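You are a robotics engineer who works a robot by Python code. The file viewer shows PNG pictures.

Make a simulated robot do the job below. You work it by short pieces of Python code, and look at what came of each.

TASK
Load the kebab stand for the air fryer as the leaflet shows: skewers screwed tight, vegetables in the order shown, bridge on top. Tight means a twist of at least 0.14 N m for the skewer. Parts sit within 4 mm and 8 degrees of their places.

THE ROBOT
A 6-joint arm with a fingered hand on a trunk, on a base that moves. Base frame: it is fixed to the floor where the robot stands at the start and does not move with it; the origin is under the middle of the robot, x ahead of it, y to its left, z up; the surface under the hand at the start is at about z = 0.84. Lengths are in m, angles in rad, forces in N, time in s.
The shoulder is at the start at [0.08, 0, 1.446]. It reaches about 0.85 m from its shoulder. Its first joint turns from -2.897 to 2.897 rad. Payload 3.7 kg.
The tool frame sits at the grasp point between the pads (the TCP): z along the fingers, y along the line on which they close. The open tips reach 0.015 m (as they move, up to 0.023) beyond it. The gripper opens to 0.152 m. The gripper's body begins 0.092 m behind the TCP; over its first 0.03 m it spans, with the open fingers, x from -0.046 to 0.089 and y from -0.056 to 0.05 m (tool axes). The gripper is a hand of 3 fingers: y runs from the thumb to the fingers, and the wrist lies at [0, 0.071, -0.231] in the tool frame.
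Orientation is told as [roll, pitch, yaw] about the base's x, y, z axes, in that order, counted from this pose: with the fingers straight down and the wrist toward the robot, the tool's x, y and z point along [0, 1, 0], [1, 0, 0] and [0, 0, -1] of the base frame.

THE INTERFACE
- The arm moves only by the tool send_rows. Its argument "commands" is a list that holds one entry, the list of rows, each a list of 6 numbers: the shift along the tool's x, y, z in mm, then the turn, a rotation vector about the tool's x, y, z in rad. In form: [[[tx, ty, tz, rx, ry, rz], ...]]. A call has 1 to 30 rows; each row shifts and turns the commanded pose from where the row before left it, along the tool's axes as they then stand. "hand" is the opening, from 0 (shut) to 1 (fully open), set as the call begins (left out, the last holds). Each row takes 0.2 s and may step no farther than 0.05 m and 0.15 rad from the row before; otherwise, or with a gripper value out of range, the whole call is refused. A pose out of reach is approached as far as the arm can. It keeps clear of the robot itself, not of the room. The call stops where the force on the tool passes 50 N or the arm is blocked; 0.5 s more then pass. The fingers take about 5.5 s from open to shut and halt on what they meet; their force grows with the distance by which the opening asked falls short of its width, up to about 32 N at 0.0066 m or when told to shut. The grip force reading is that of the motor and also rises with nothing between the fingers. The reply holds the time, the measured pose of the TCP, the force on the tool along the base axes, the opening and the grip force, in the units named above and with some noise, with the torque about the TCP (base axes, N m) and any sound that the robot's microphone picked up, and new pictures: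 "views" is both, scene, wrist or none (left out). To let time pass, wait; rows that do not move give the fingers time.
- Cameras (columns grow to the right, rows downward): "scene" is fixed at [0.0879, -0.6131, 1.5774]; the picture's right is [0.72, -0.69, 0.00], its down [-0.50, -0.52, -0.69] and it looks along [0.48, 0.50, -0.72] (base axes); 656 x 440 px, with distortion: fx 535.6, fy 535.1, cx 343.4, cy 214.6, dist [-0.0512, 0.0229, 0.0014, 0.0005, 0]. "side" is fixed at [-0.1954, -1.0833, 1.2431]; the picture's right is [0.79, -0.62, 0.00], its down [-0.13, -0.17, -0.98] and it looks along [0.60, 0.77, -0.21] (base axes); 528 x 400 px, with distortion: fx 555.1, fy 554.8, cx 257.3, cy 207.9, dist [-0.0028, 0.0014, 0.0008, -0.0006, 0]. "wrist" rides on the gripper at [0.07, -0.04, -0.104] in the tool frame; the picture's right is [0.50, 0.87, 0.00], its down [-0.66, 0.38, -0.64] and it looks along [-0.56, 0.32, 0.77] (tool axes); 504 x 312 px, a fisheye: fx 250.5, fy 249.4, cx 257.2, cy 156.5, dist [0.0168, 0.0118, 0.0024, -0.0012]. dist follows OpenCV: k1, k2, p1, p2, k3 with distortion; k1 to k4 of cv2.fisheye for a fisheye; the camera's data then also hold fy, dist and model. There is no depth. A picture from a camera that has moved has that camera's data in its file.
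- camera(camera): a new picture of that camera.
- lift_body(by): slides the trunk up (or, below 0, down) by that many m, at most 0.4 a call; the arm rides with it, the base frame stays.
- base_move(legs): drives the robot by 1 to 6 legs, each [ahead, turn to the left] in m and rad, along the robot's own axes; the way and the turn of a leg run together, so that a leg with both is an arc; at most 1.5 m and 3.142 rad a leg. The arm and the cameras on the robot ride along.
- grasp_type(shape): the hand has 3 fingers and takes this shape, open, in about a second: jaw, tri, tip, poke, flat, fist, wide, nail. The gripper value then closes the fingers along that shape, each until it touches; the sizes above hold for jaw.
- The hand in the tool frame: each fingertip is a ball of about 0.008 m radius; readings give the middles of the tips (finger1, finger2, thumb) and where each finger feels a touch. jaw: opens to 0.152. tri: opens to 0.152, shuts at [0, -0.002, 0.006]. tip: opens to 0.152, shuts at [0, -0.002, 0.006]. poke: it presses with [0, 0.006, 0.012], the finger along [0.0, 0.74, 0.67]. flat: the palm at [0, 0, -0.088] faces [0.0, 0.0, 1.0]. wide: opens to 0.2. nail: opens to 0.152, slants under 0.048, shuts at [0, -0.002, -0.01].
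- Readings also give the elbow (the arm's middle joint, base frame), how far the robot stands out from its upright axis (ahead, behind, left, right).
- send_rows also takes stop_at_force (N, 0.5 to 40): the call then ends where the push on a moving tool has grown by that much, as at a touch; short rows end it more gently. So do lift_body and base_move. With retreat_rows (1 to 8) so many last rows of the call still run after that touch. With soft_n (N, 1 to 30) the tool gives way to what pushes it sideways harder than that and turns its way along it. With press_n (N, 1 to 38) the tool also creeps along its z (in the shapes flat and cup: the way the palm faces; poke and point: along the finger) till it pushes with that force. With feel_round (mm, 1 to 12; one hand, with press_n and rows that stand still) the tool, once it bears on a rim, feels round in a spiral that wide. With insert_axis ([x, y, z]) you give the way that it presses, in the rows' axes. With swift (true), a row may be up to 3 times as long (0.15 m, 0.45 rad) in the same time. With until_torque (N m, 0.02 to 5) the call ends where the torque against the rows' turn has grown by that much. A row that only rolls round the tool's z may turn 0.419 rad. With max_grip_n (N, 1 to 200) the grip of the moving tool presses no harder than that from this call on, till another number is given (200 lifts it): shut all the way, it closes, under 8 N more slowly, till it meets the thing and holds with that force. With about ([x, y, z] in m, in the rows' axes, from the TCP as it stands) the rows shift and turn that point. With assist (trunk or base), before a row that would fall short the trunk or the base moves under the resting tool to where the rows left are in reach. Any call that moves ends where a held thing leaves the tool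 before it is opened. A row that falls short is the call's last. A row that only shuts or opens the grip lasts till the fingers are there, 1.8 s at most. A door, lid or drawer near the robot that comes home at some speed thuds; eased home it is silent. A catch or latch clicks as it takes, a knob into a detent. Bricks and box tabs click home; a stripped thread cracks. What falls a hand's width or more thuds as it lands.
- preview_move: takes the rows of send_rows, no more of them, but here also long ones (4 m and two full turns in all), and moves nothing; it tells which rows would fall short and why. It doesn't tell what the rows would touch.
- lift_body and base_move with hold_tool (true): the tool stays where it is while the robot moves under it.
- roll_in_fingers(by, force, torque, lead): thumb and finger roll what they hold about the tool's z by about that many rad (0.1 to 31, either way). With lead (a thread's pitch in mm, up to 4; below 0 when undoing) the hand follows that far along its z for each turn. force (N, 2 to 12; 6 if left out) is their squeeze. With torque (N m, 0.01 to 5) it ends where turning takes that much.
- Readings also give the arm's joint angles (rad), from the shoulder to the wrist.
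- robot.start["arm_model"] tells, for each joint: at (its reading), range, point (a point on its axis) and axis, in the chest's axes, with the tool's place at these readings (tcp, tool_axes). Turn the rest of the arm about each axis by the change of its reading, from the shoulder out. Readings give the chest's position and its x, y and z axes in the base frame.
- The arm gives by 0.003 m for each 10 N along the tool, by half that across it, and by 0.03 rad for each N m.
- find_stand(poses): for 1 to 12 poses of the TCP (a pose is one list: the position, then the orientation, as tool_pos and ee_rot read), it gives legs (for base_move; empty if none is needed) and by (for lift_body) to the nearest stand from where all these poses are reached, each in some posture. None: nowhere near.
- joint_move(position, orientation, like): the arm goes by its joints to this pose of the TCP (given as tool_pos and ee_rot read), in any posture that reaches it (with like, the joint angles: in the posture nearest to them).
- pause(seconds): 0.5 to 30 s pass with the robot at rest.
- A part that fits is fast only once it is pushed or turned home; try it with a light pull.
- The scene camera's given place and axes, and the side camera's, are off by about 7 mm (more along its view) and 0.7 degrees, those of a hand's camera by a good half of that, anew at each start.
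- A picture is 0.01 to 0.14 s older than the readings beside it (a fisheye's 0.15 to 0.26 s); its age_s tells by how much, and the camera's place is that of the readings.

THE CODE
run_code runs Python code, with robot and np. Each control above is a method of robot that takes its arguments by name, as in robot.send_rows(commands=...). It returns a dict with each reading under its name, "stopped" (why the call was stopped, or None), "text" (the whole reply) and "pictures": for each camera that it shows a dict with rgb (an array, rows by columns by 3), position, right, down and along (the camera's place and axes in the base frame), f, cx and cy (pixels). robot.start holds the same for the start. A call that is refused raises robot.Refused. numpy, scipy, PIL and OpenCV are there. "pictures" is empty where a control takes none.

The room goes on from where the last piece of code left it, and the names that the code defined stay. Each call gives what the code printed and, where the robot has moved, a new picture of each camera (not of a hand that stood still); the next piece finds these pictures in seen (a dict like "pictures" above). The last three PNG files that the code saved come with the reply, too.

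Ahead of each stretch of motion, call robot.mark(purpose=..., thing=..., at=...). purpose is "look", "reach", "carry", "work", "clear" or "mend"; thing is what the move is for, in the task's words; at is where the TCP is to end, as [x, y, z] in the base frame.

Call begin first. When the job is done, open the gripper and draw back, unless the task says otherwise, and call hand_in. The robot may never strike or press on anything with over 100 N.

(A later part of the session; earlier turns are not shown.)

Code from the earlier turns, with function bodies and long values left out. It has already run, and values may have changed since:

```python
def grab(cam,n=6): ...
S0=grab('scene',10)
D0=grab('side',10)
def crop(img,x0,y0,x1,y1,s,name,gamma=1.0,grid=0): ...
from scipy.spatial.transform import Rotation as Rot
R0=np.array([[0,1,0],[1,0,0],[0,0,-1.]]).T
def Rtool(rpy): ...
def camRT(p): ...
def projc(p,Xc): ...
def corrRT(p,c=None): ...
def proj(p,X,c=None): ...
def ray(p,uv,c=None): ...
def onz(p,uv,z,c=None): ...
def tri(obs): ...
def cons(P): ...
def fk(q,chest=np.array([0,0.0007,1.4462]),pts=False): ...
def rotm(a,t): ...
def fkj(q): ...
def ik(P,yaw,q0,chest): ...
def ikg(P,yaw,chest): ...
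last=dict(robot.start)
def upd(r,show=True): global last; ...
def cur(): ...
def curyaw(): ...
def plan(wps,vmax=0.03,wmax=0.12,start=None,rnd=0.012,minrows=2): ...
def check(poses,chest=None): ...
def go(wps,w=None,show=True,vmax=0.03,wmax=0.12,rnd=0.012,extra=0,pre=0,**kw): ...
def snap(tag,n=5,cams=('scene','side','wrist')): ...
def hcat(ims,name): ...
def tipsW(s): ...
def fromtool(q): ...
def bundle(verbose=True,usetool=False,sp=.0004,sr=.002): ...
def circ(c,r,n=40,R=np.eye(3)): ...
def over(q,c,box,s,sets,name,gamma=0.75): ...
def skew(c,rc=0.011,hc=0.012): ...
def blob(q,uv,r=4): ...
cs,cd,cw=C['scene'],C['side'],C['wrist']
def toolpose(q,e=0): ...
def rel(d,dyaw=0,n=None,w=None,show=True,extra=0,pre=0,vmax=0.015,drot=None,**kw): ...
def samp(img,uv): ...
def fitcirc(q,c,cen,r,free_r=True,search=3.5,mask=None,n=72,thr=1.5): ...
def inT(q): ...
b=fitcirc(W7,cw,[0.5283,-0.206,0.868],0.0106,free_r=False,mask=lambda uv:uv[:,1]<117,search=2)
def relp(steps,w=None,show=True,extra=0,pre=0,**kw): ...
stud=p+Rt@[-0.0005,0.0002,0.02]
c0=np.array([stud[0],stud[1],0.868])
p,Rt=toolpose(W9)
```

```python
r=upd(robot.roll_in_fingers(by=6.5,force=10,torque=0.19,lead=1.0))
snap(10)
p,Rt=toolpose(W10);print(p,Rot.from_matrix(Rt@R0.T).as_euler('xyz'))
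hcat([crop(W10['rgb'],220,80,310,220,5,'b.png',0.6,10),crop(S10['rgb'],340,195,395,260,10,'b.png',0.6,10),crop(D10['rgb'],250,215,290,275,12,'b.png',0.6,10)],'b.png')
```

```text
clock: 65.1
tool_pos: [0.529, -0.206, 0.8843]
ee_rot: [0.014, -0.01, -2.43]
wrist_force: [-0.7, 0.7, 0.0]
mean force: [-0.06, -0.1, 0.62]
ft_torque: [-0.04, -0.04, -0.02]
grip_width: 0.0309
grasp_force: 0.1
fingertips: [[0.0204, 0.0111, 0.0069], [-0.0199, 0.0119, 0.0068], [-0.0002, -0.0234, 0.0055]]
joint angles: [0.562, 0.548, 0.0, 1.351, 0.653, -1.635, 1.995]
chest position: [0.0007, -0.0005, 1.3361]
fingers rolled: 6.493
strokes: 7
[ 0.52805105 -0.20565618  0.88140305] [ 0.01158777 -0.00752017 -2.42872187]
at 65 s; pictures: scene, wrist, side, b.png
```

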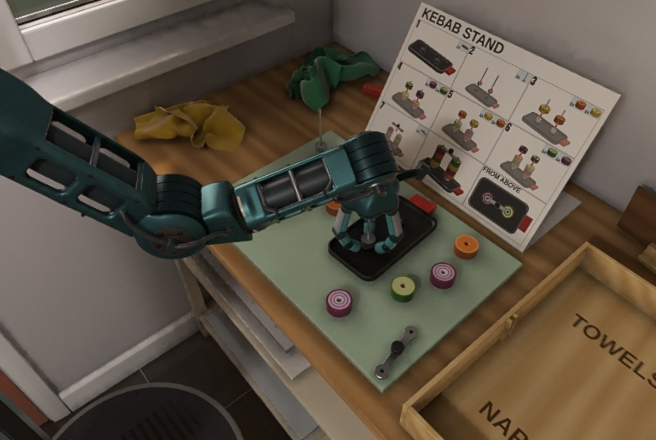

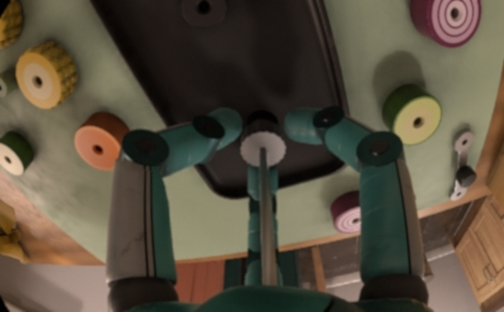

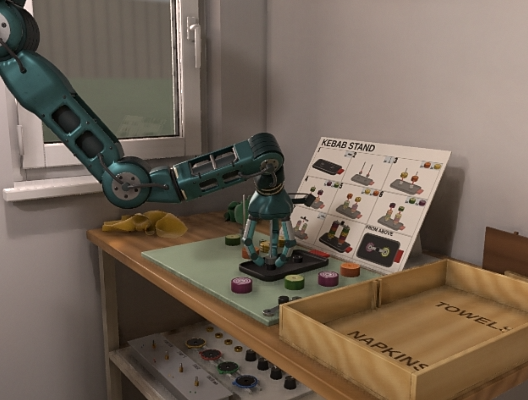

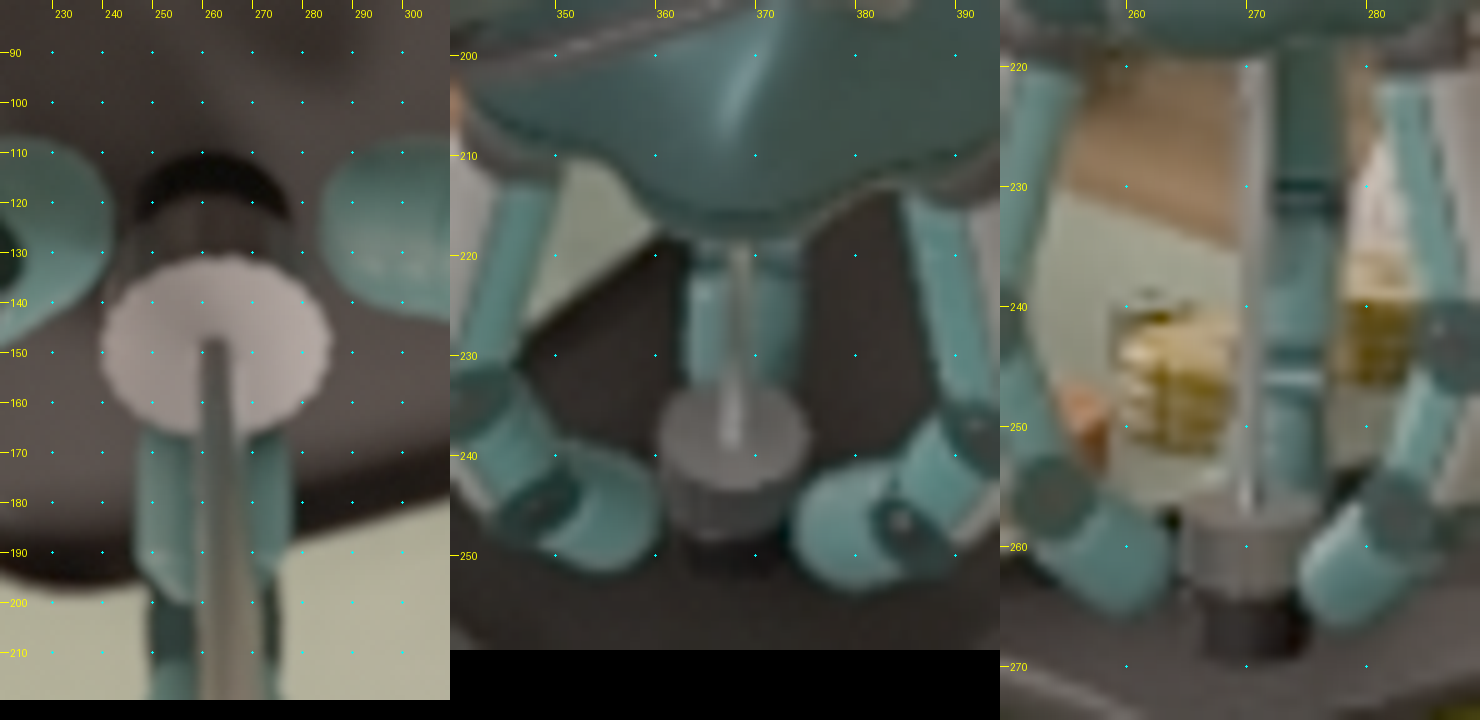

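```python
r=upd(robot.roll_in_fingers(by=12,force=10,torque=0.19,lead=1.0))
snap(11)
p,Rt=toolpose(W11);print(p,Rot.from_matrix(Rt@R0.T).as_euler('xyz'))
hcat([crop(W11['rgb'],220,80,310,220,5,'b.png',0.6,10),crop(S11['rgb'],340,195,395,260,10,'b.png',0.6,10),crop(D11['rgb'],250,215,290,275,12,'b.png',0.6,10)],'b.png')
hcat([crop(S0['rgb'],320,185,445,290,6,'a.png',0.6,10),crop(S11['rgb'],320,185,445,290,6,'a.png',0.6,10)],'a.png')
```

```text
clock: 127.1
tool_pos: [0.5285, -0.2049, 0.8819]
ee_rot: [-0.01, -0.005, -2.993]
wrist_force: [1.2, -0.9, 0.1]
mean force: [-0.48, -0.11, -0.04]
ft_torque: [-0.04, 0.02, 0.03]
grip_width: 0.0318
grasp_force: 0.1
fingertips: [[0.0204, 0.0111, 0.0069], [-0.0214, 0.0116, 0.0057], [0.0002, -0.0237, 0.0064]]
joint angles: [0.52, 0.459, 0.0, 1.501, 0.417, -1.403, 2.525]
chest position: [0.0007, -0.0005, 1.3361]
fingers rolled: 8.552
strokes: 11
[ 0.52903081 -0.20598888  0.88120543] [-0.00621407 -0.00670013 -2.99435158]
at 127 s; pictures: scene, wrist, side, b.png, a.png
```

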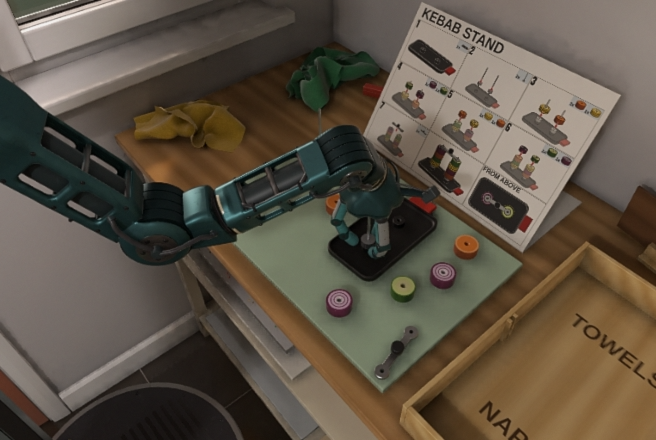

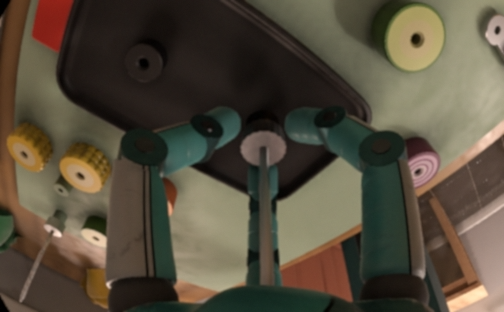

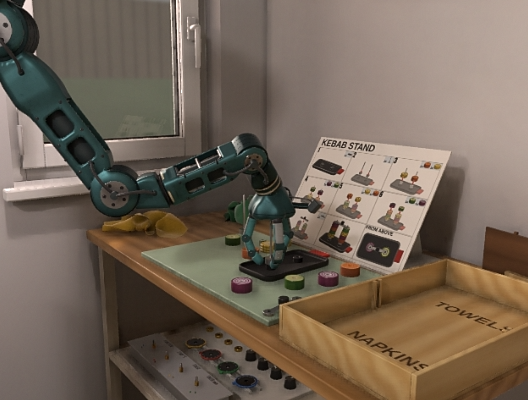

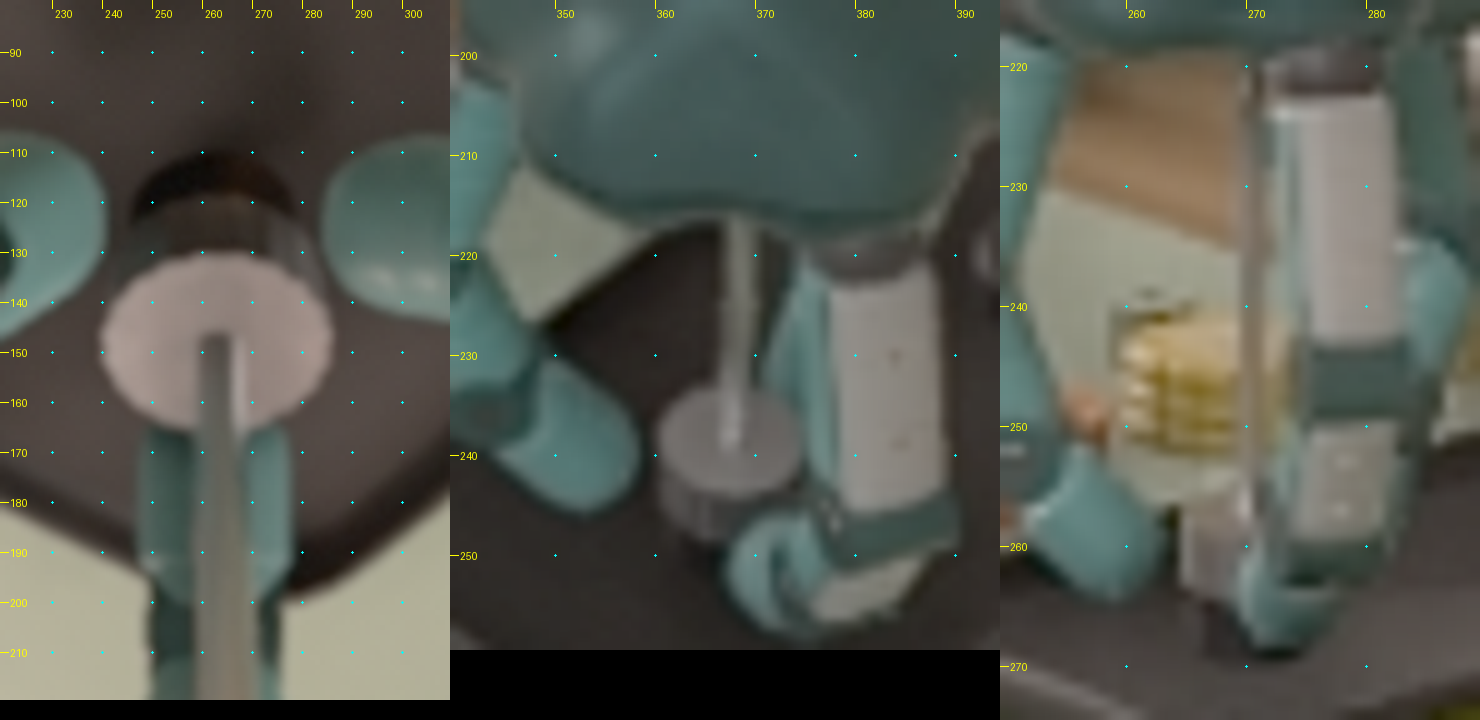

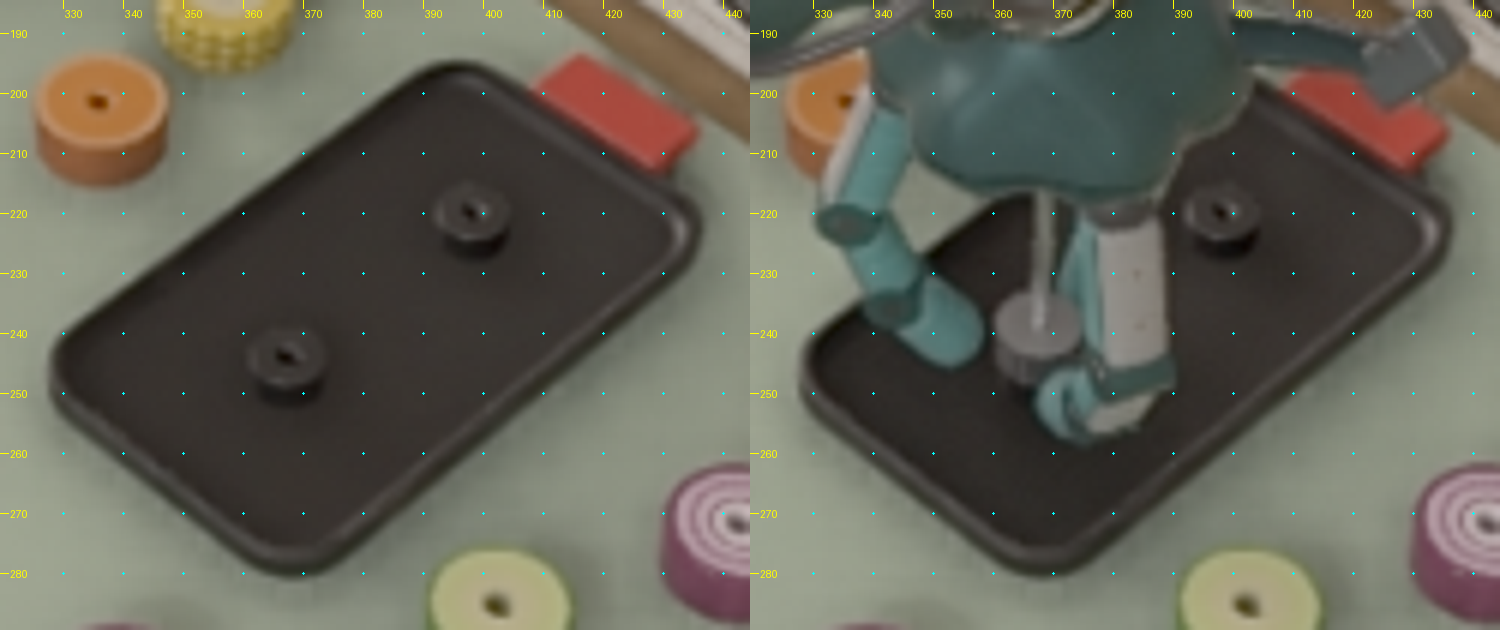

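```python
print({k:v for k,v in r.items() if k!='pictures'})
for n_,q in (('8',S8),('10',S10),('11',S11)):
    f=fitcirc(q,cs,[0.5285,-0.2055,0.882],0.012,free_r=False,search=1.5,mask=lambda uv:(uv[:,0]<372));print(n_,f,proj(q,f[0],cs))
print(proj(S0,[[0.5286,-0.2055,z] for z in (0.868,0.880,0.882,0.884,0.886)],cs))
hcat([crop(q['rgb'],355,226,380,256,18,'a.png',0.5,5) for q in (S8,S10,S11)],'a.png')
hcat([crop(q['rgb'],260,250,280,273,18,'b.png',0.5,5) for q in (D0,D8,D10,D11)],'b.png')
hcat([crop(q['rgb'],235,100,290,175,8,'c.png',0.5,10) for q in (W9,W10,W11)],'c.png')
```

```text
{'stopped': None, 'text': 'clock: 127.1\ntool_pos: [0.5285, -0.2049, 0.8819]\nee_rot: [-0.01, -0.005, -2.993]\nwrist_force: [1.2, -0.9, 0.1]\nmean force: [-0.48, -0.11, -0.04]\nft_torque: [-0.04, 0.02, 0.03]\ngrip_width: 0.0318\ngrasp_force: 0.1\nshape: tip\nfingertips: [[0.0204, 0.0111, 0.0069], [-0.0214, 0.0116, 0.0057], [0.0002, -0.0237, 0.0064]]\njoint angles: [0.52, 0.459, 0.0, 1.501, 0.417, -1.403, 2.525]\nelbow: [0.2393, -0.0966, 1.047]\ntrunk travel left (down, up): [-0.697, 0.143]\nrobot x, y, heading: [-0.0018, 0.0008, 0.003]\nstands out: [0.601, 0.268, 0.304, 0.304]\nchest position: [0.0007, -0.0005, 1.3361]\nchest axes: [[1.0, 0.0001, 0.0], [-0.0001, 1.0, 0.0001], [0.0, -0.0001, 1.0]]\nfingers rolled: 8.552\nstrokes: 11', 'clock': 127.1, 'tool_pos': [0.5285, -0.2049, 0.8819], 'ee_rot': [-0.01, -0.005, -2.993], 'wrist_force': [1.2, -0.9, 0.1], 'mean force': [-0.48, -0.11, -0.04], 'ft_torque': [-0.04, 0.02, 0.03], 'grip_width': 0.0318, 'grasp_force': 0.1, 'shape': 'tip', 'fingertips': [[0.0204, 0.0111, 0.0069], [-0.0214, 0.0116, 0.0057], [0.0002, -0.0237, 0.0064]], 'joint angles': [0.52, 0.459, 0.0, 1.501, 0.417, -1.403, 2.525], 'elbow': [0.2393, -0.0966, 1.047], 'trunk travel left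 (down, up)': [-0.697, 0.143], 'robot x, y, heading': [-0.0018, 0.0008, 0.003], 'stands out': [0.601, 0.268, 0.304, 0.304], 'chest position': [0.0007, -0.0005, 1.3361], 'chest axes': [[1.0, 0.0001, 0.0], [-0.0001, 1.0, 0.0001], [0.0, -0.0001, 1.0]], 'fingers rolled': 8.552, 'strokes': 11}
8 (array([ 0.53130854, -0.20266602,  0.882     ]), 0.012, 47, 0.21241318898765665) [[367.58974516 237.35731424]]
10 (array([ 0.53044215, -0.20325888,  0.882     ]), 0.012, 46, 0.2042273679010428) [[367.47816148 237.81581269]]
11 (array([ 0.52934822, -0.20434865,  0.882     ]), 0.012, 50, 0.14181139690270633) [[367.48036369 238.50631415]]
[[367.40804053 244.45898175]
 [367.61737033 239.88267589]
 [367.65263818 239.11134935]
 [367.68801575 238.33753265]
 [367.72350354 237.5612142 ]]
at 127 s; pictures: a.png, b.png, c.png
```

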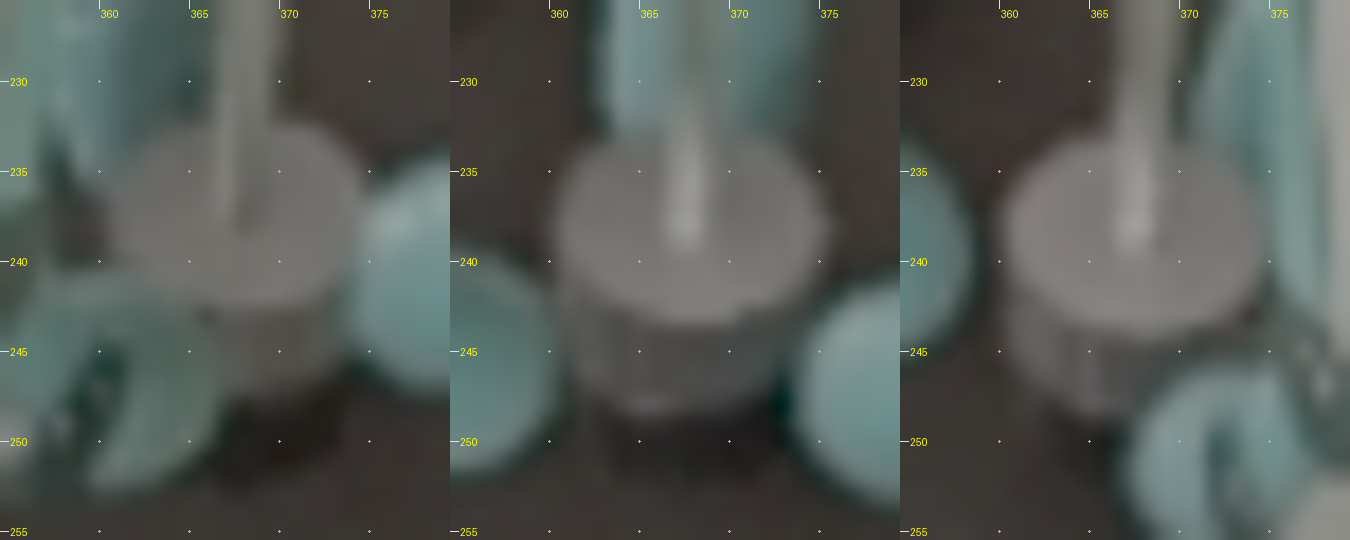

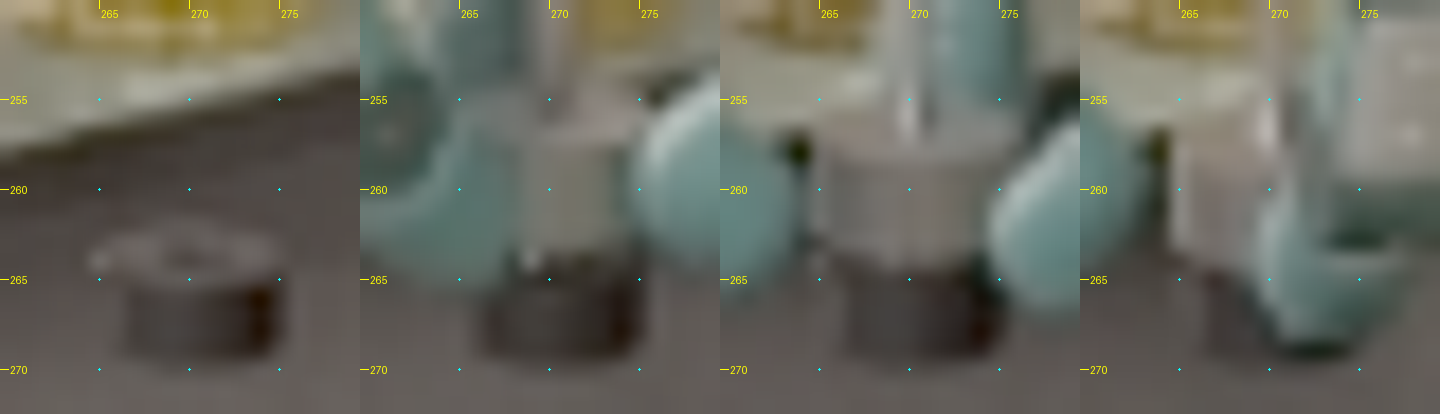

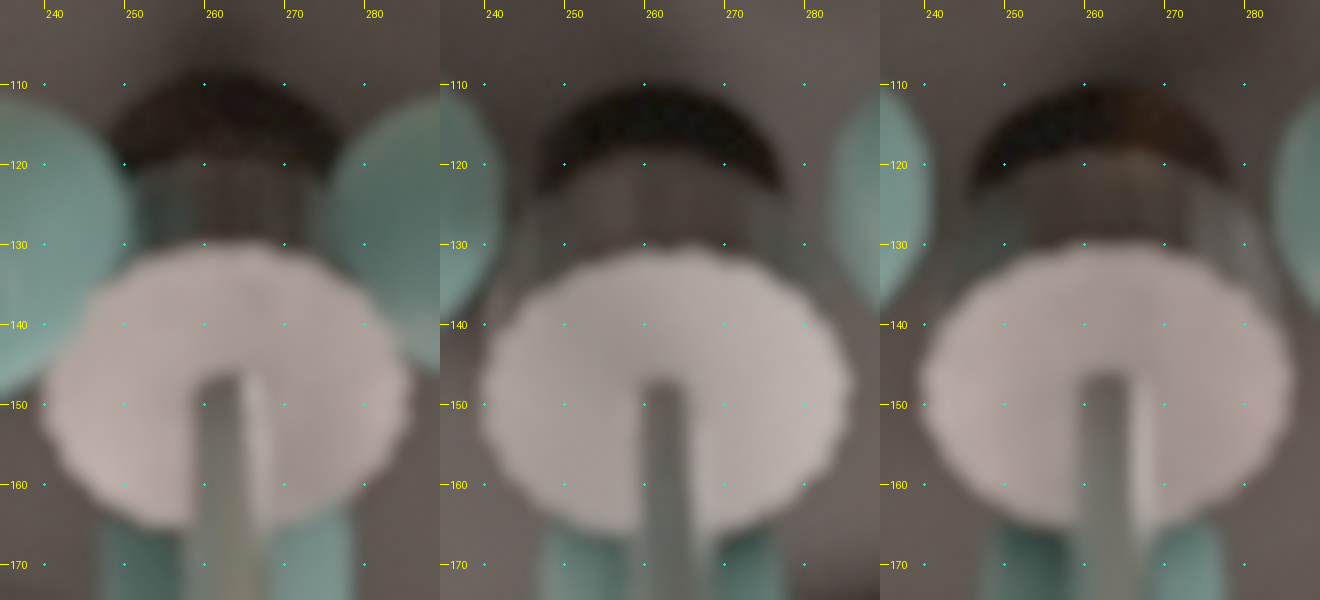

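```python
def brief(r): print({k:r.get(k) for k in ('clock','tool_pos','ee_rot','wrist_force','mean force','ft_torque','grip_width','grasp_force','stopped')},[l for l in r['text'].split('\n') if 'sound' in l or 'heard' in l or 'allow' in l or 'mean t' in l])
brief(upd(robot.send_rows(commands=[[[0.]*6]],hand=0,max_grip_n=14),False))
r=upd(robot.send_rows(commands=[[[0,0,0,0,0,0.04]]*8],until_torque=0.18))
```

```text
{'clock': 128.6, 'tool_pos': [0.5285, -0.2048, 0.8814], 'ee_rot': [-0.01, -0.005, -2.993], 'wrist_force': [-0.2, 0.0, 0.4], 'mean force': [0.17, -0.19, 0.24], 'ft_torque': [-0.02, -0.03, 0.0], 'grip_width': 0.0227, 'grasp_force': 9.7, 'stopped': None} ["joints allow a turn about the tool's z of: [0.349, -1.396]"]
clock: 130.6
tool_pos: [0.5286, -0.2048, 0.8815]
ee_rot: [-0.007, -0.005, 2.968]
wrist_force: [-2.5, 1.6, -0.7]
ft_torque: [-0.01, -0.01, -0.02]
grip_width: 0.0227
grasp_force: 9.9
fingertips: [[0.0165, 0.0088, 0.0048], [-0.0147, 0.0091, 0.0061], [-0.0001, -0.0183, 0.0063]]
touch: [[0.0107, 0.0059, 0.0054], [-0.0115, 0.0061, 0.0062], [-0.0003, -0.0133, 0.006]]
joint angles: [0.475, 0.426, 0.0, 1.559, 0.202, -1.319, 2.859]
joints allow a turn about the tool's z of: [0.0, -1.745]
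chest position: [0.0007, -0.0008, 1.3373]
at 131 s; pictures: scene, wrist, side
```

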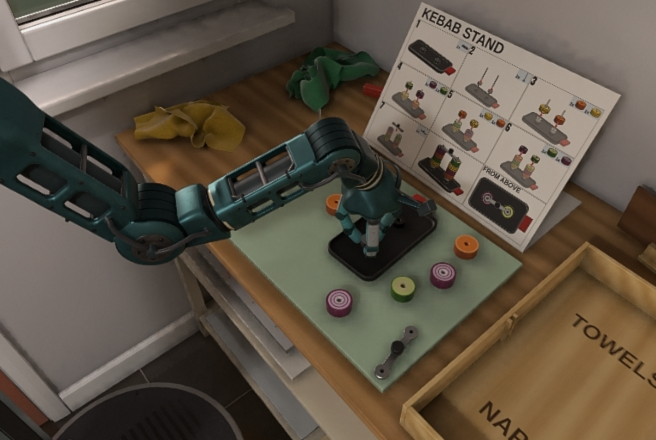

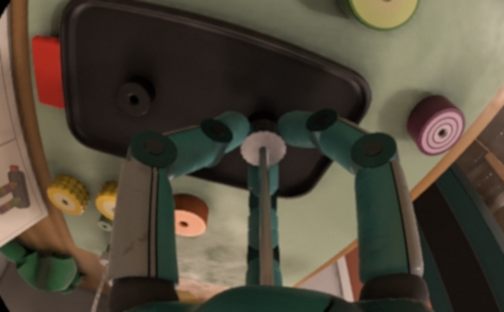

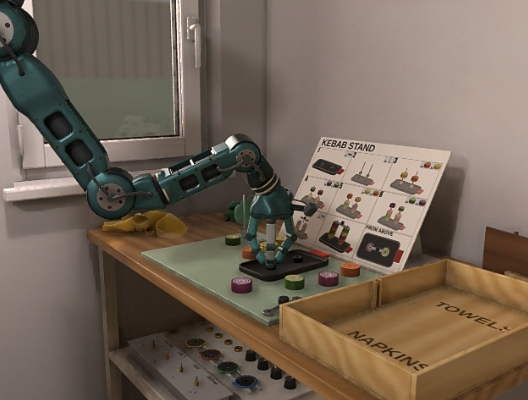

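```python
def stroke(ang,tq=0.17,step=0.08,grip=16,back=None):
    back=ang if back is None else back
    nb=int(np.ceil(back/0.28))
    r=upd(robot.send_rows(commands=[[[0.]*6]+[[0,0,0,0,0,-back/nb]]*nb],hand=0.030/0.152),False)
    if r['stopped']: print(r['text']);return r
    r=upd(robot.send_rows(commands=[[[0.]*6]],hand=0,max_grip_n=grip),False);brief(r)
    n=int(np.ceil(ang/step))
    r=upd(robot.send_rows(commands=[[[0,0,ang/n/6.283*1.0,0,0,ang/n]]*n],until_torque=tq),False);brief(r)
    return r
for i in range(3):
    r=stroke(1.55)
    if r['stopped'] or abs(r['ft_torque'][2])>0.07: print(r['text']);break
snap(12)
hcat([crop(W12['rgb'],220,80,310,220,5,'b.png',0.6,10),crop(S12['rgb'],320,185,445,290,6,'b.png',0.6,10)],'b.png')
```

```text
{'clock': 134.4, 'tool_pos': [0.5295, -0.2049, 0.8813], 'ee_rot': [-0.005, 0.007, -1.767], 'wrist_force': [-0.5, -1.4, -0.1], 'mean force': [-0.13, -0.03, 0.26], 'ft_torque': [-0.06, 0.04, 0.03], 'grip_width': 0.0225, 'grasp_force': 15.9, 'stopped': None} ["joints allow a turn about the tool's z of: [1.571, -0.175]"]
{'clock': 139.2, 'tool_pos': [0.53, -0.2046, 0.8812], 'ee_rot': [-0.007, -0.009, 2.976], 'wrist_force': [-0.8, 0.8, 0.1], 'mean force': None, 'ft_torque': [0.0, 0.0, 0.06], 'grip_width': 0.0227, 'grasp_force': 16.2, 'stopped': None} ["joints allow a turn about the tool's z of: [0.0, -1.745]"]
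{'clock': 143.6, 'tool_pos': [0.5287, -0.2058, 0.8821], 'ee_rot': [-0.003, 0.008, -1.767], 'wrist_force': [0.2, -0.2, -0.4], 'mean force': [-0.1, 0.13, 0.36], 'ft_torque': [0.06, -0.06, -0.03], 'grip_width': 0.0199, 'grasp_force': 11.4, 'stopped': None} ["joints allow a turn about the tool's z of: [1.571, -0.175]"]
{'clock': 148.1, 'tool_pos': [0.5287, -0.204, 0.8823], 'ee_rot': [-0.003, -0.006, 2.969], 'wrist_force': [1.5, 1.5, 0.1], 'mean force': None, 'ft_torque': [-0.05, -0.02, 0.01], 'grip_width': 0.0196, 'grasp_force': 13.1, 'stopped': None} ["joints allow a turn about the tool's z of: [0.0, -1.745]"]
{'clock': 151.7, 'tool_pos': [0.5303, -0.2059, 0.8825], 'ee_rot': [-0.011, 0.007, -1.766], 'wrist_force': [0.6, 0.0, 0.1], 'mean force': [-0.2, 0.14, 0.16], 'ft_torque': [0.01, 0.01, 0.01], 'grip_width': 0.0216, 'grasp_force': 11.2, 'stopped': None} ["joints allow a turn about the tool's z of: [1.571, -0.175]"]
{'clock': 156.4, 'tool_pos': [0.529, -0.2063, 0.8823], 'ee_rot': [-0.01, -0.008, 2.972], 'wrist_force': [0.6, -0.1, 0.6], 'mean force': None, 'ft_torque': [0.0, 0.01, 0.07], 'grip_width': 0.0217, 'grasp_force': 11.1, 'stopped': None} ["joints allow a turn about the tool's z of: [0.0, -1.745]"]
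at 156 s; pictures: scene, wrist, side, b.png
```

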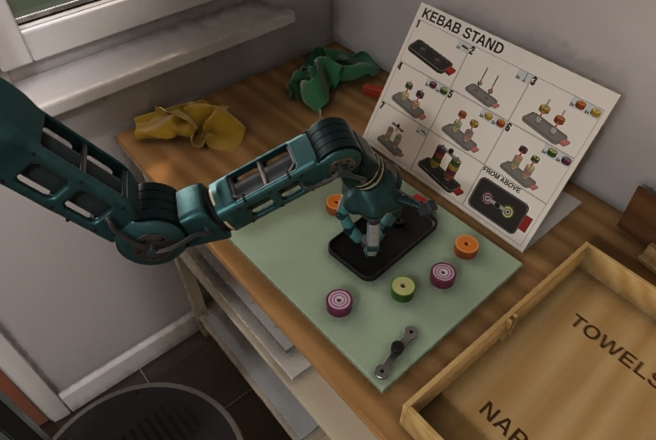

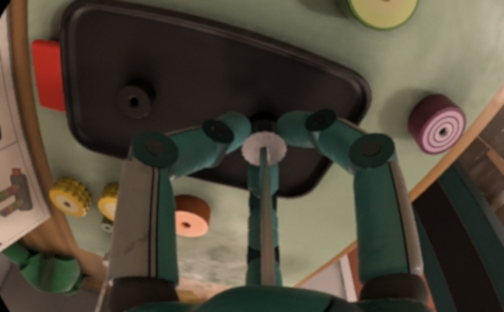

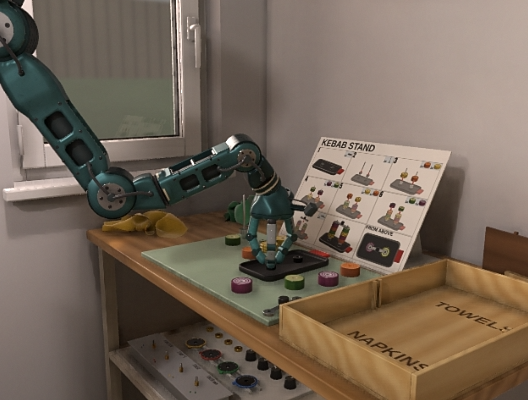

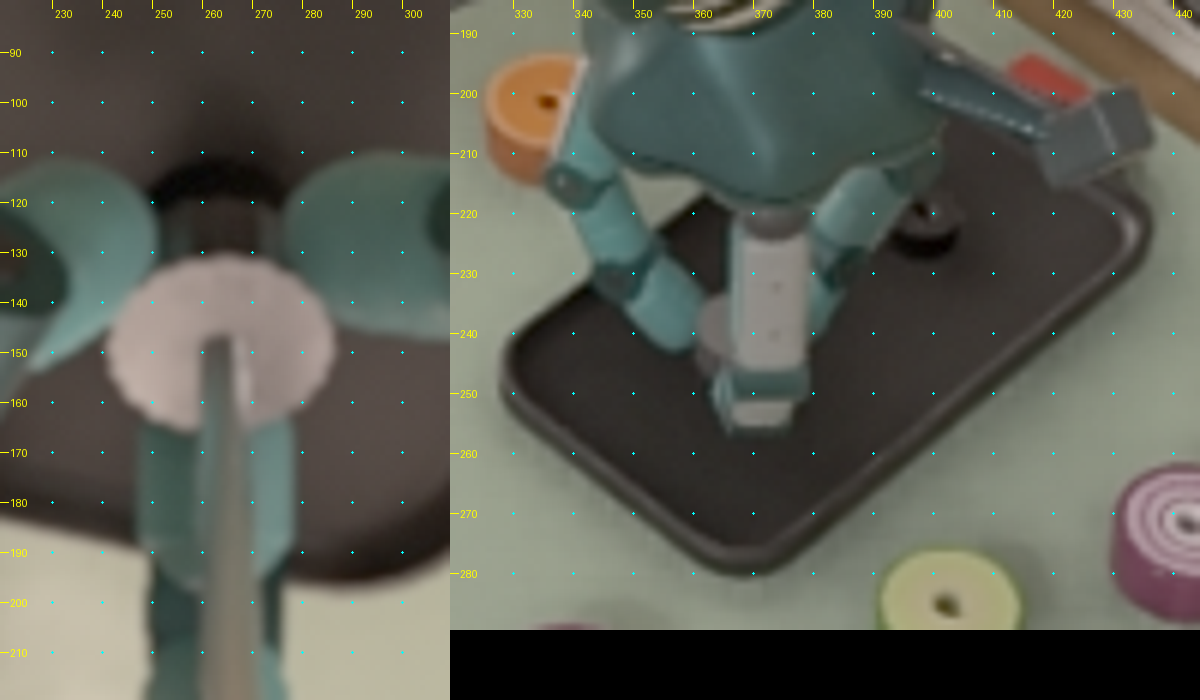

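```python
def tq(n=4):
    T=[upd(robot.pause(seconds=0.5),False)['ft_torque'] for i in range(n)];print('torque',np.array(T)[:,2],np.mean(T,0).round(3),last['mean force'],last['grasp_force']);return np.mean(T,0)
tq(4)
for q in (S9,S11,S12):
    f=fitcirc(q,cs,[0.5285,-0.2055,0.882],0.012,free_r=False,search=1.5,mask=lambda uv:(uv[:,0]<365));print(f,proj(q,f[0],cs))
for q in (W8,W9,W10,W11,W12):
    g=q['rgb'][100:140,259:266].mean((1,2));print(g.round(0).astype(int).tolist())
```

```text
torque [0.03 0.03 0.01 0.01] [-0.005 -0.015  0.02 ] [-0.19, 0.26, 0.31] 11.1
(array([ 0.53159955, -0.20272557,  0.882     ]), 0.012, 27, 0.16212375825866893) [[367.73568321 237.28695356]]
(array([ 0.52941006, -0.20414412,  0.882     ]), 0.012, 28, 0.094429877347875) [[367.42019199 238.42092183]]
(array([ 0.52928629, -0.20504064,  0.882     ]), 0.012, 27, 0.07743226503011497) [[367.74544654 238.74983695]]
[15, 15, 14, 13, 12, 12, 11, 10, 8, 4, 1, 1, 1, 1, 1, 2, 5, 6, 5, 6, 9, 11, 11, 12, 13, 14, 15, 15, 15, 18, 34, 59, 78, 87, 88, 87, 86, 85, 84, 82]
[16, 14, 13, 12, 11, 10, 10, 9, 7, 4, 3, 3, 3, 3, 3, 3, 4, 5, 6, 7, 11, 13, 12, 12, 12, 11, 11, 12, 11, 16, 41, 72, 94, 102, 103, 101, 100, 100, 99, 99]
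[22, 21, 20, 19, 18, 17, 16, 15, 14, 12, 7, 3, 1, 1, 1, 2, 2, 2, 5, 10, 14, 16, 16, 16, 16, 16, 16, 16, 16, 15, 22, 47, 77, 97, 103, 102, 101, 99, 98, 97]
[19, 18, 17, 16, 15, 14, 13, 12, 11, 9, 6, 3, 2, 2, 2, 2, 2, 3, 6, 12, 16, 17, 16, 14, 14, 13, 13, 12, 11, 15, 36, 64, 84, 91, 91, 90, 88, 88, 88, 88]
[16, 15, 15, 14, 13, 12, 11, 11, 10, 9, 8, 5, 3, 1, 1, 1, 1, 1, 2, 5, 10, 12, 13, 12, 12, 12, 11, 11, 10, 11, 22, 49, 80, 101, 107, 106, 105, 104, 105, 105]
at 158 s; pictures: scene, wrist, side
```

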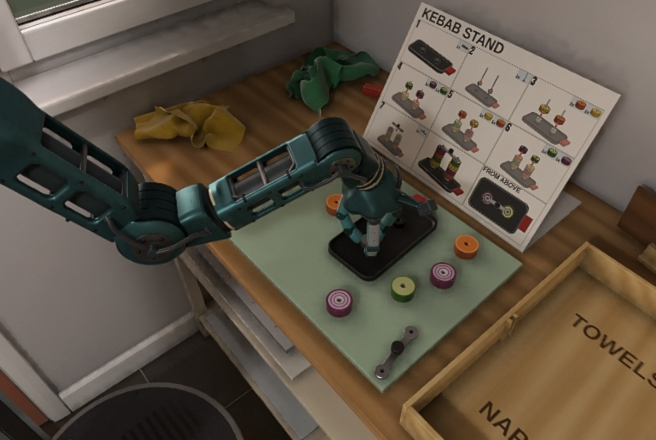

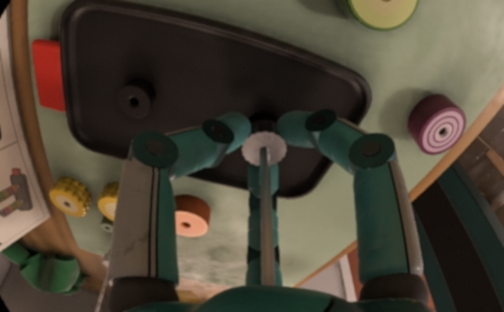

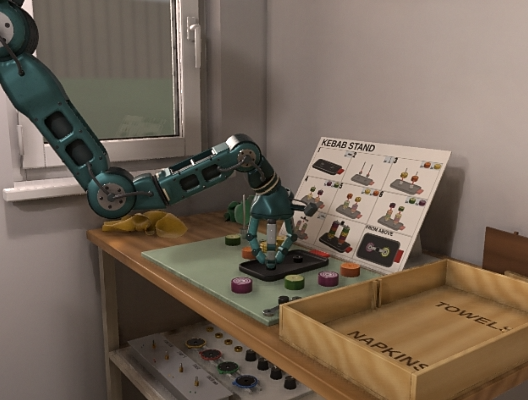

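```python
for i in range(3):
    r=stroke(1.55)
    if r['stopped'] or abs(r['ft_torque'][2])>0.09: print(r['text']);break
snap(13)
f=fitcirc(S13,cs,[0.5285,-0.2055,0.882],0.012,free_r=False,search=1.5,mask=lambda uv:(uv[:,0]<365));print(f,proj(S13,f[0],cs))
hcat([crop(W13['rgb'],220,80,310,220,5,'b.png',0.6,10),crop(S13['rgb'],320,185,445,290,6,'b.png',0.6,10)],'b.png')
```

```text
{'clock': 163.2, 'tool_pos': [0.5291, -0.2047, 0.882], 'ee_rot': [-0.006, 0.004, -1.765], 'wrist_force': [-0.5, -0.4, -3.1], 'mean force': [0.07, 0.09, 0.03], 'ft_torque': [-0.03, -0.03, -0.03], 'grip_width': 0.0203, 'grasp_force': 16.3, 'stopped': None} ["joints allow a turn about the tool's z of: [1.571, -0.175]"]
{'clock': 168.4, 'tool_pos': [0.5287, -0.2059, 0.8807], 'ee_rot': [-0.013, -0.011, 2.973], 'wrist_force': [-1.5, 0.9, -1.5], 'mean force': None, 'ft_torque': [0.01, 0.02, 0.01], 'grip_width': 0.0201, 'grasp_force': 15.9, 'stopped': None} ["joints allow a turn about the tool's z of: [0.0, -1.745]"]
{'clock': 172.7, 'tool_pos': [0.5286, -0.2053, 0.8848], 'ee_rot': [-0.008, 0.005, -1.765], 'wrist_force': [-0.6, -0.2, -0.2], 'mean force': [0.04, -0.01, 0.2], 'ft_torque': [-0.02, 0.04, 0.0], 'grip_width': 0.0222, 'grasp_force': 15.8, 'stopped': None} ["joints allow a turn about the tool's z of: [1.571, -0.175]"]
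{'clock': 177.0, 'tool_pos': [0.5287, -0.2059, 0.8836], 'ee_rot': [-0.007, -0.006, 2.974], 'wrist_force': [-2.0, -2.3, 0.4], 'mean force': None, 'ft_torque': [0.0, 0.03, 0.01], 'grip_width': 0.0224, 'grasp_force': 16.4, 'stopped': None} ["joints allow a turn about the tool's z of: [0.0, -1.745]"]
{'clock': 181.7, 'tool_pos': [0.529, -0.2063, 0.8821], 'ee_rot': [-0.008, 0.002, -1.764], 'wrist_force': [-1.1, 0.1, 0.3], 'mean force': [-0.21, -0.39, -0.01], 'ft_torque': [0.01, 0.03, -0.05], 'grip_width': 0.023, 'grasp_force': 11.5, 'stopped': None} ["joints allow a turn about the tool's z of: [1.571, -0.175]"]
{'clock': 185.1, 'tool_pos': [0.5281, -0.2051, 0.8816], 'ee_rot': [-0.007, -0.001, -2.669], 'wrist_force': [-1.2, -0.3, 1.0], 'mean force': None, 'ft_torque': [0.01, -0.01, 0.14], 'grip_width': 0.0229, 'grasp_force': 16.3, 'stopped': 'stopped in row 13: the torque grew by the amount asked; the commanded pose is now the measured one'} ["joints allow a turn about the tool's z of: [0.698, -1.047]"]
clock: 185.1
tool_pos: [0.5281, -0.2051, 0.8816]
ee_rot: [-0.007, -0.001, -2.669]
wrist_force: [-1.2, -0.3, 1.0]
ft_torque: [0.01, -0.01, 0.14]
grip_width: 0.0229
grasp_force: 16.3
shape: tip
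fingertips: [[0.0147, 0.009, 0.0058], [-0.0162, 0.0098, 0.0052], [0.0004, -0.0186, 0.0051]]
touch: [[0.0094, 0.0062, 0.0051], [-0.0106, 0.0063, 0.0052], [0.0001, -0.013, 0.0057]]
joint angles: [0.553, 0.506, 0.0, 1.415, 0.586, -1.527, 2.211]
elbow: [0.2468, -0.1022, 1.0537]
joints allow a turn about the tool's z of: [0.698, -1.047]
trunk travel left (down, up): [-0.697, 0.143]
robot x, y, heading: [-0.0018, 0.0008, 0.003]
stands out: [0.623, 0.268, 0.304, 0.304]
chest position: [-0.0005, 0.0004, 1.3363]
chest axes: [[1.0, 0.0001, 0.0], [-0.0001, 1.0, 0.0001], [0.0, -0.0001, 1.0]]
stopped in row 13: the torque grew by the amount asked; the commanded pose is now the measured one
(array([ 0.52847794, -0.20330792,  0.882     ]), 0.012, 31, 0.15372677644077898) [[366.68060649 238.43797908]]
at 185 s; pictures: scene, wrist, side, b.png
```

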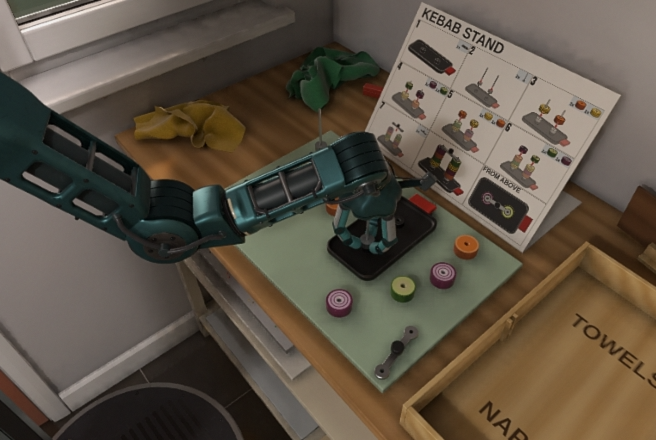

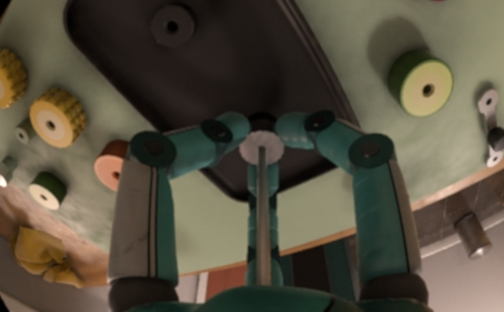

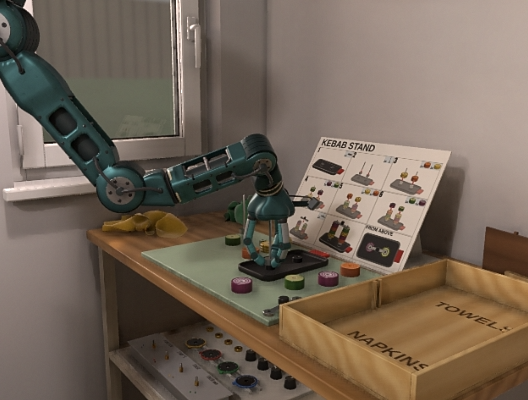

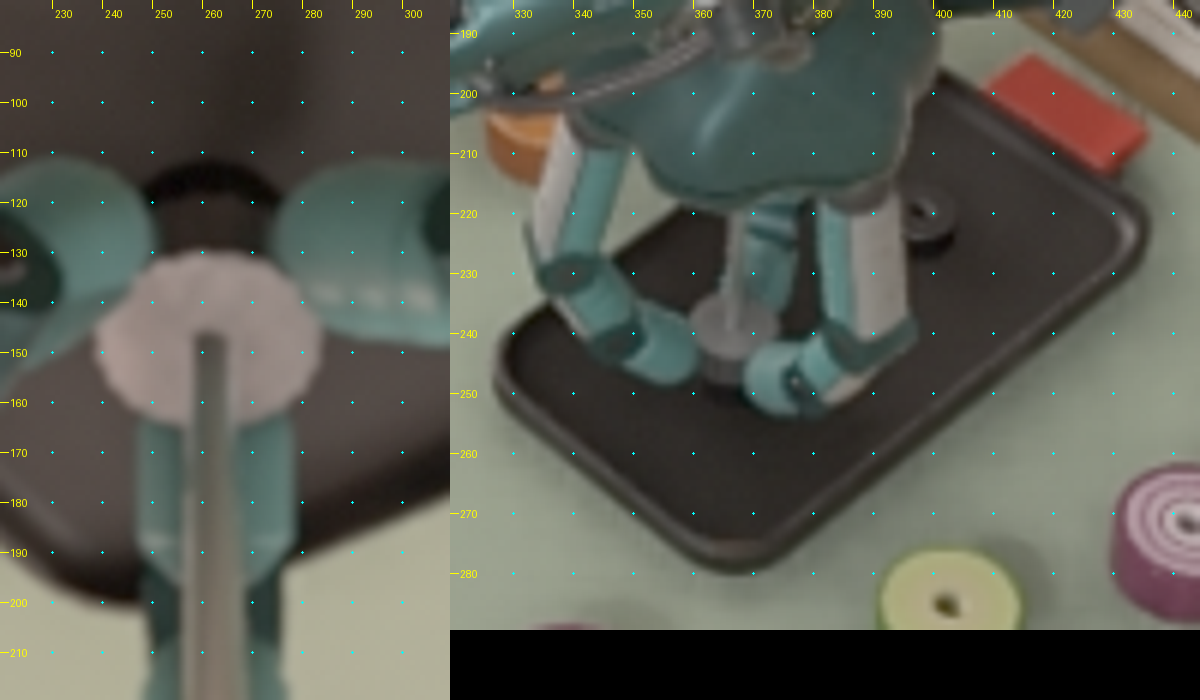

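```python
tq(5)
```

```text
torque [0.12 0.12 0.12 0.13 0.13] [ 0.014 -0.004  0.124] [-0.74, 0.69, 0.12] 16.0
at 188 s; pictures: scene, wrist, side
```

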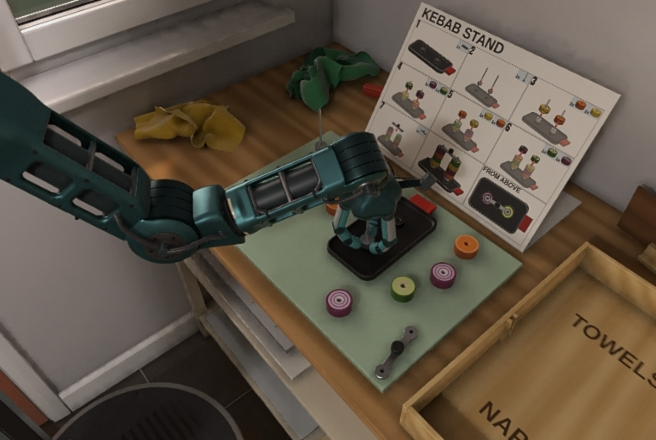

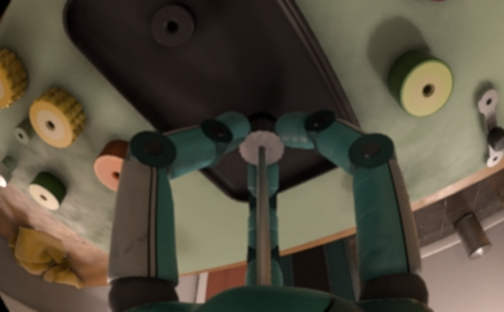

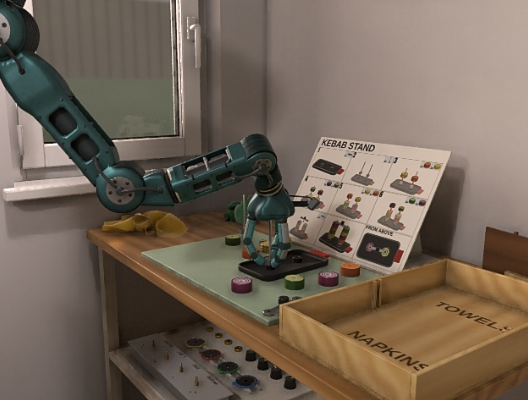

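```python
def snug(target=0.185,step=0.04,press=8,nmax=6):
    for i in range(nmax):
        r=upd(robot.send_rows(commands=[([[0.]*6]*2 if i==0 else [])+[[0,0,0,0,0,step/2]]*2+[[0.]*6]*3],press_n=press,hand=0,max_grip_n=24),False);brief(r)
        if r['ft_torque'][2]>=target or r['stopped']: break
snug(nmax=3)
snap(14)
hcat([crop(W14['rgb'],220,80,310,220,5,'b.png',0.6,10),crop(S14['rgb'],320,185,445,290,6,'b.png',0.6,10)],'b.png')
```

```text
{'clock': 189.5, 'tool_pos': [0.5278, -0.2051, 0.8814], 'ee_rot': [-0.003, 0.001, -2.701], 'wrist_force': [-0.5, 1.5, 6.9], 'mean force': [-1.67, 0.67, 7.85], 'ft_torque': [0.05, -0.02, 0.19], 'grip_width': 0.0234, 'grasp_force': 23.7, 'stopped': None} ["joints allow a turn about the tool's z of: [0.698, -1.047]"]
at 190 s; pictures: scene, wrist, side, b.png
```

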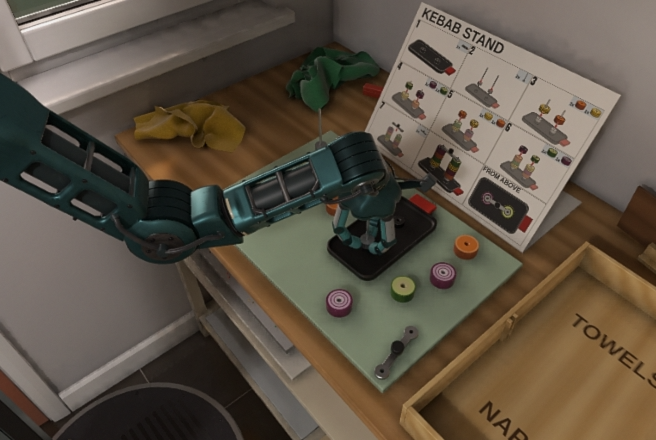

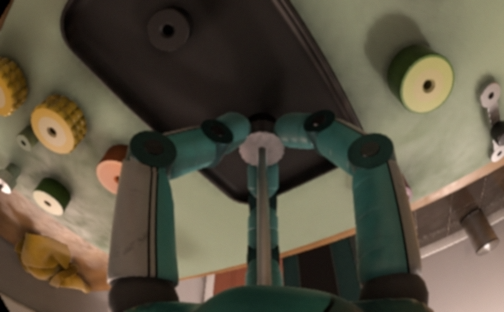

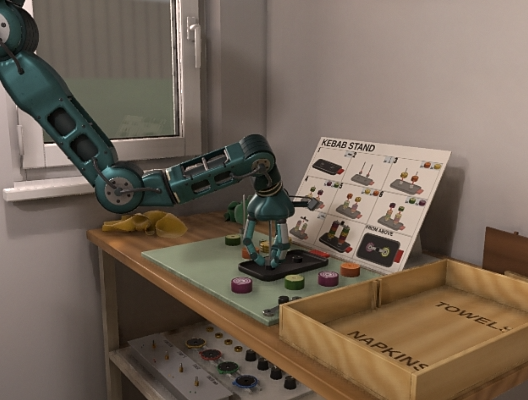

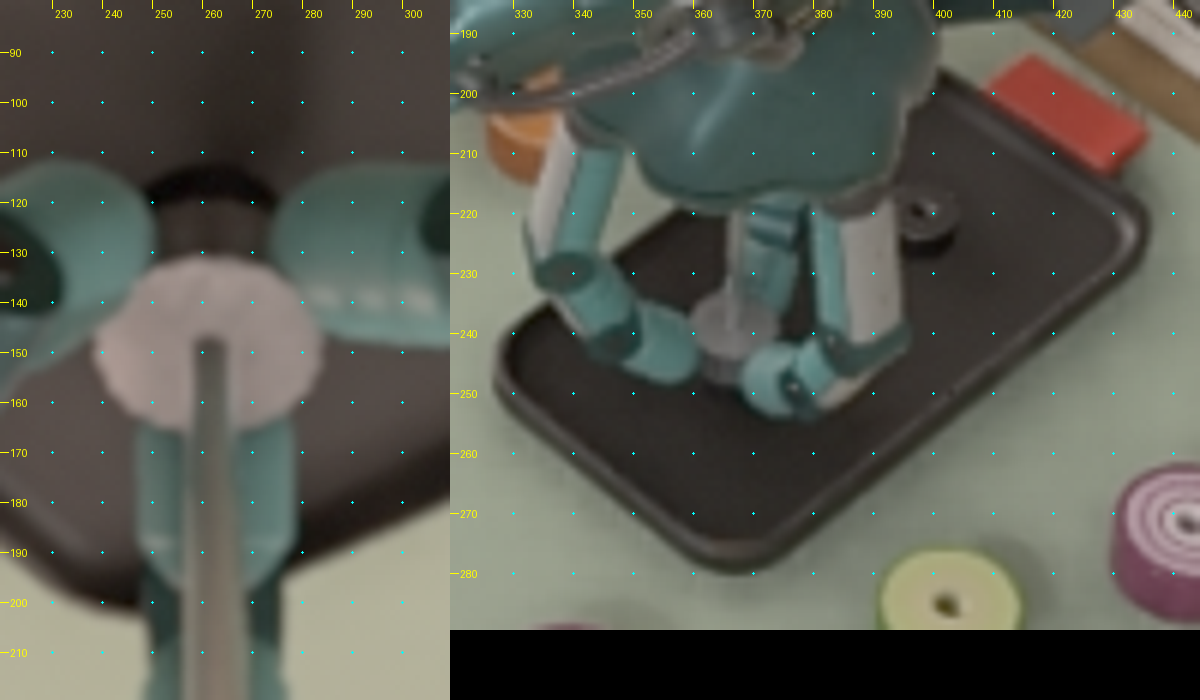

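```python
tq(2)
```

```text
torque [0.2  0.19] [ 0.    -0.015  0.195] [-1.5, 0.69, 7.26] 24.3
at 191 s; pictures: scene, wrist, side
```

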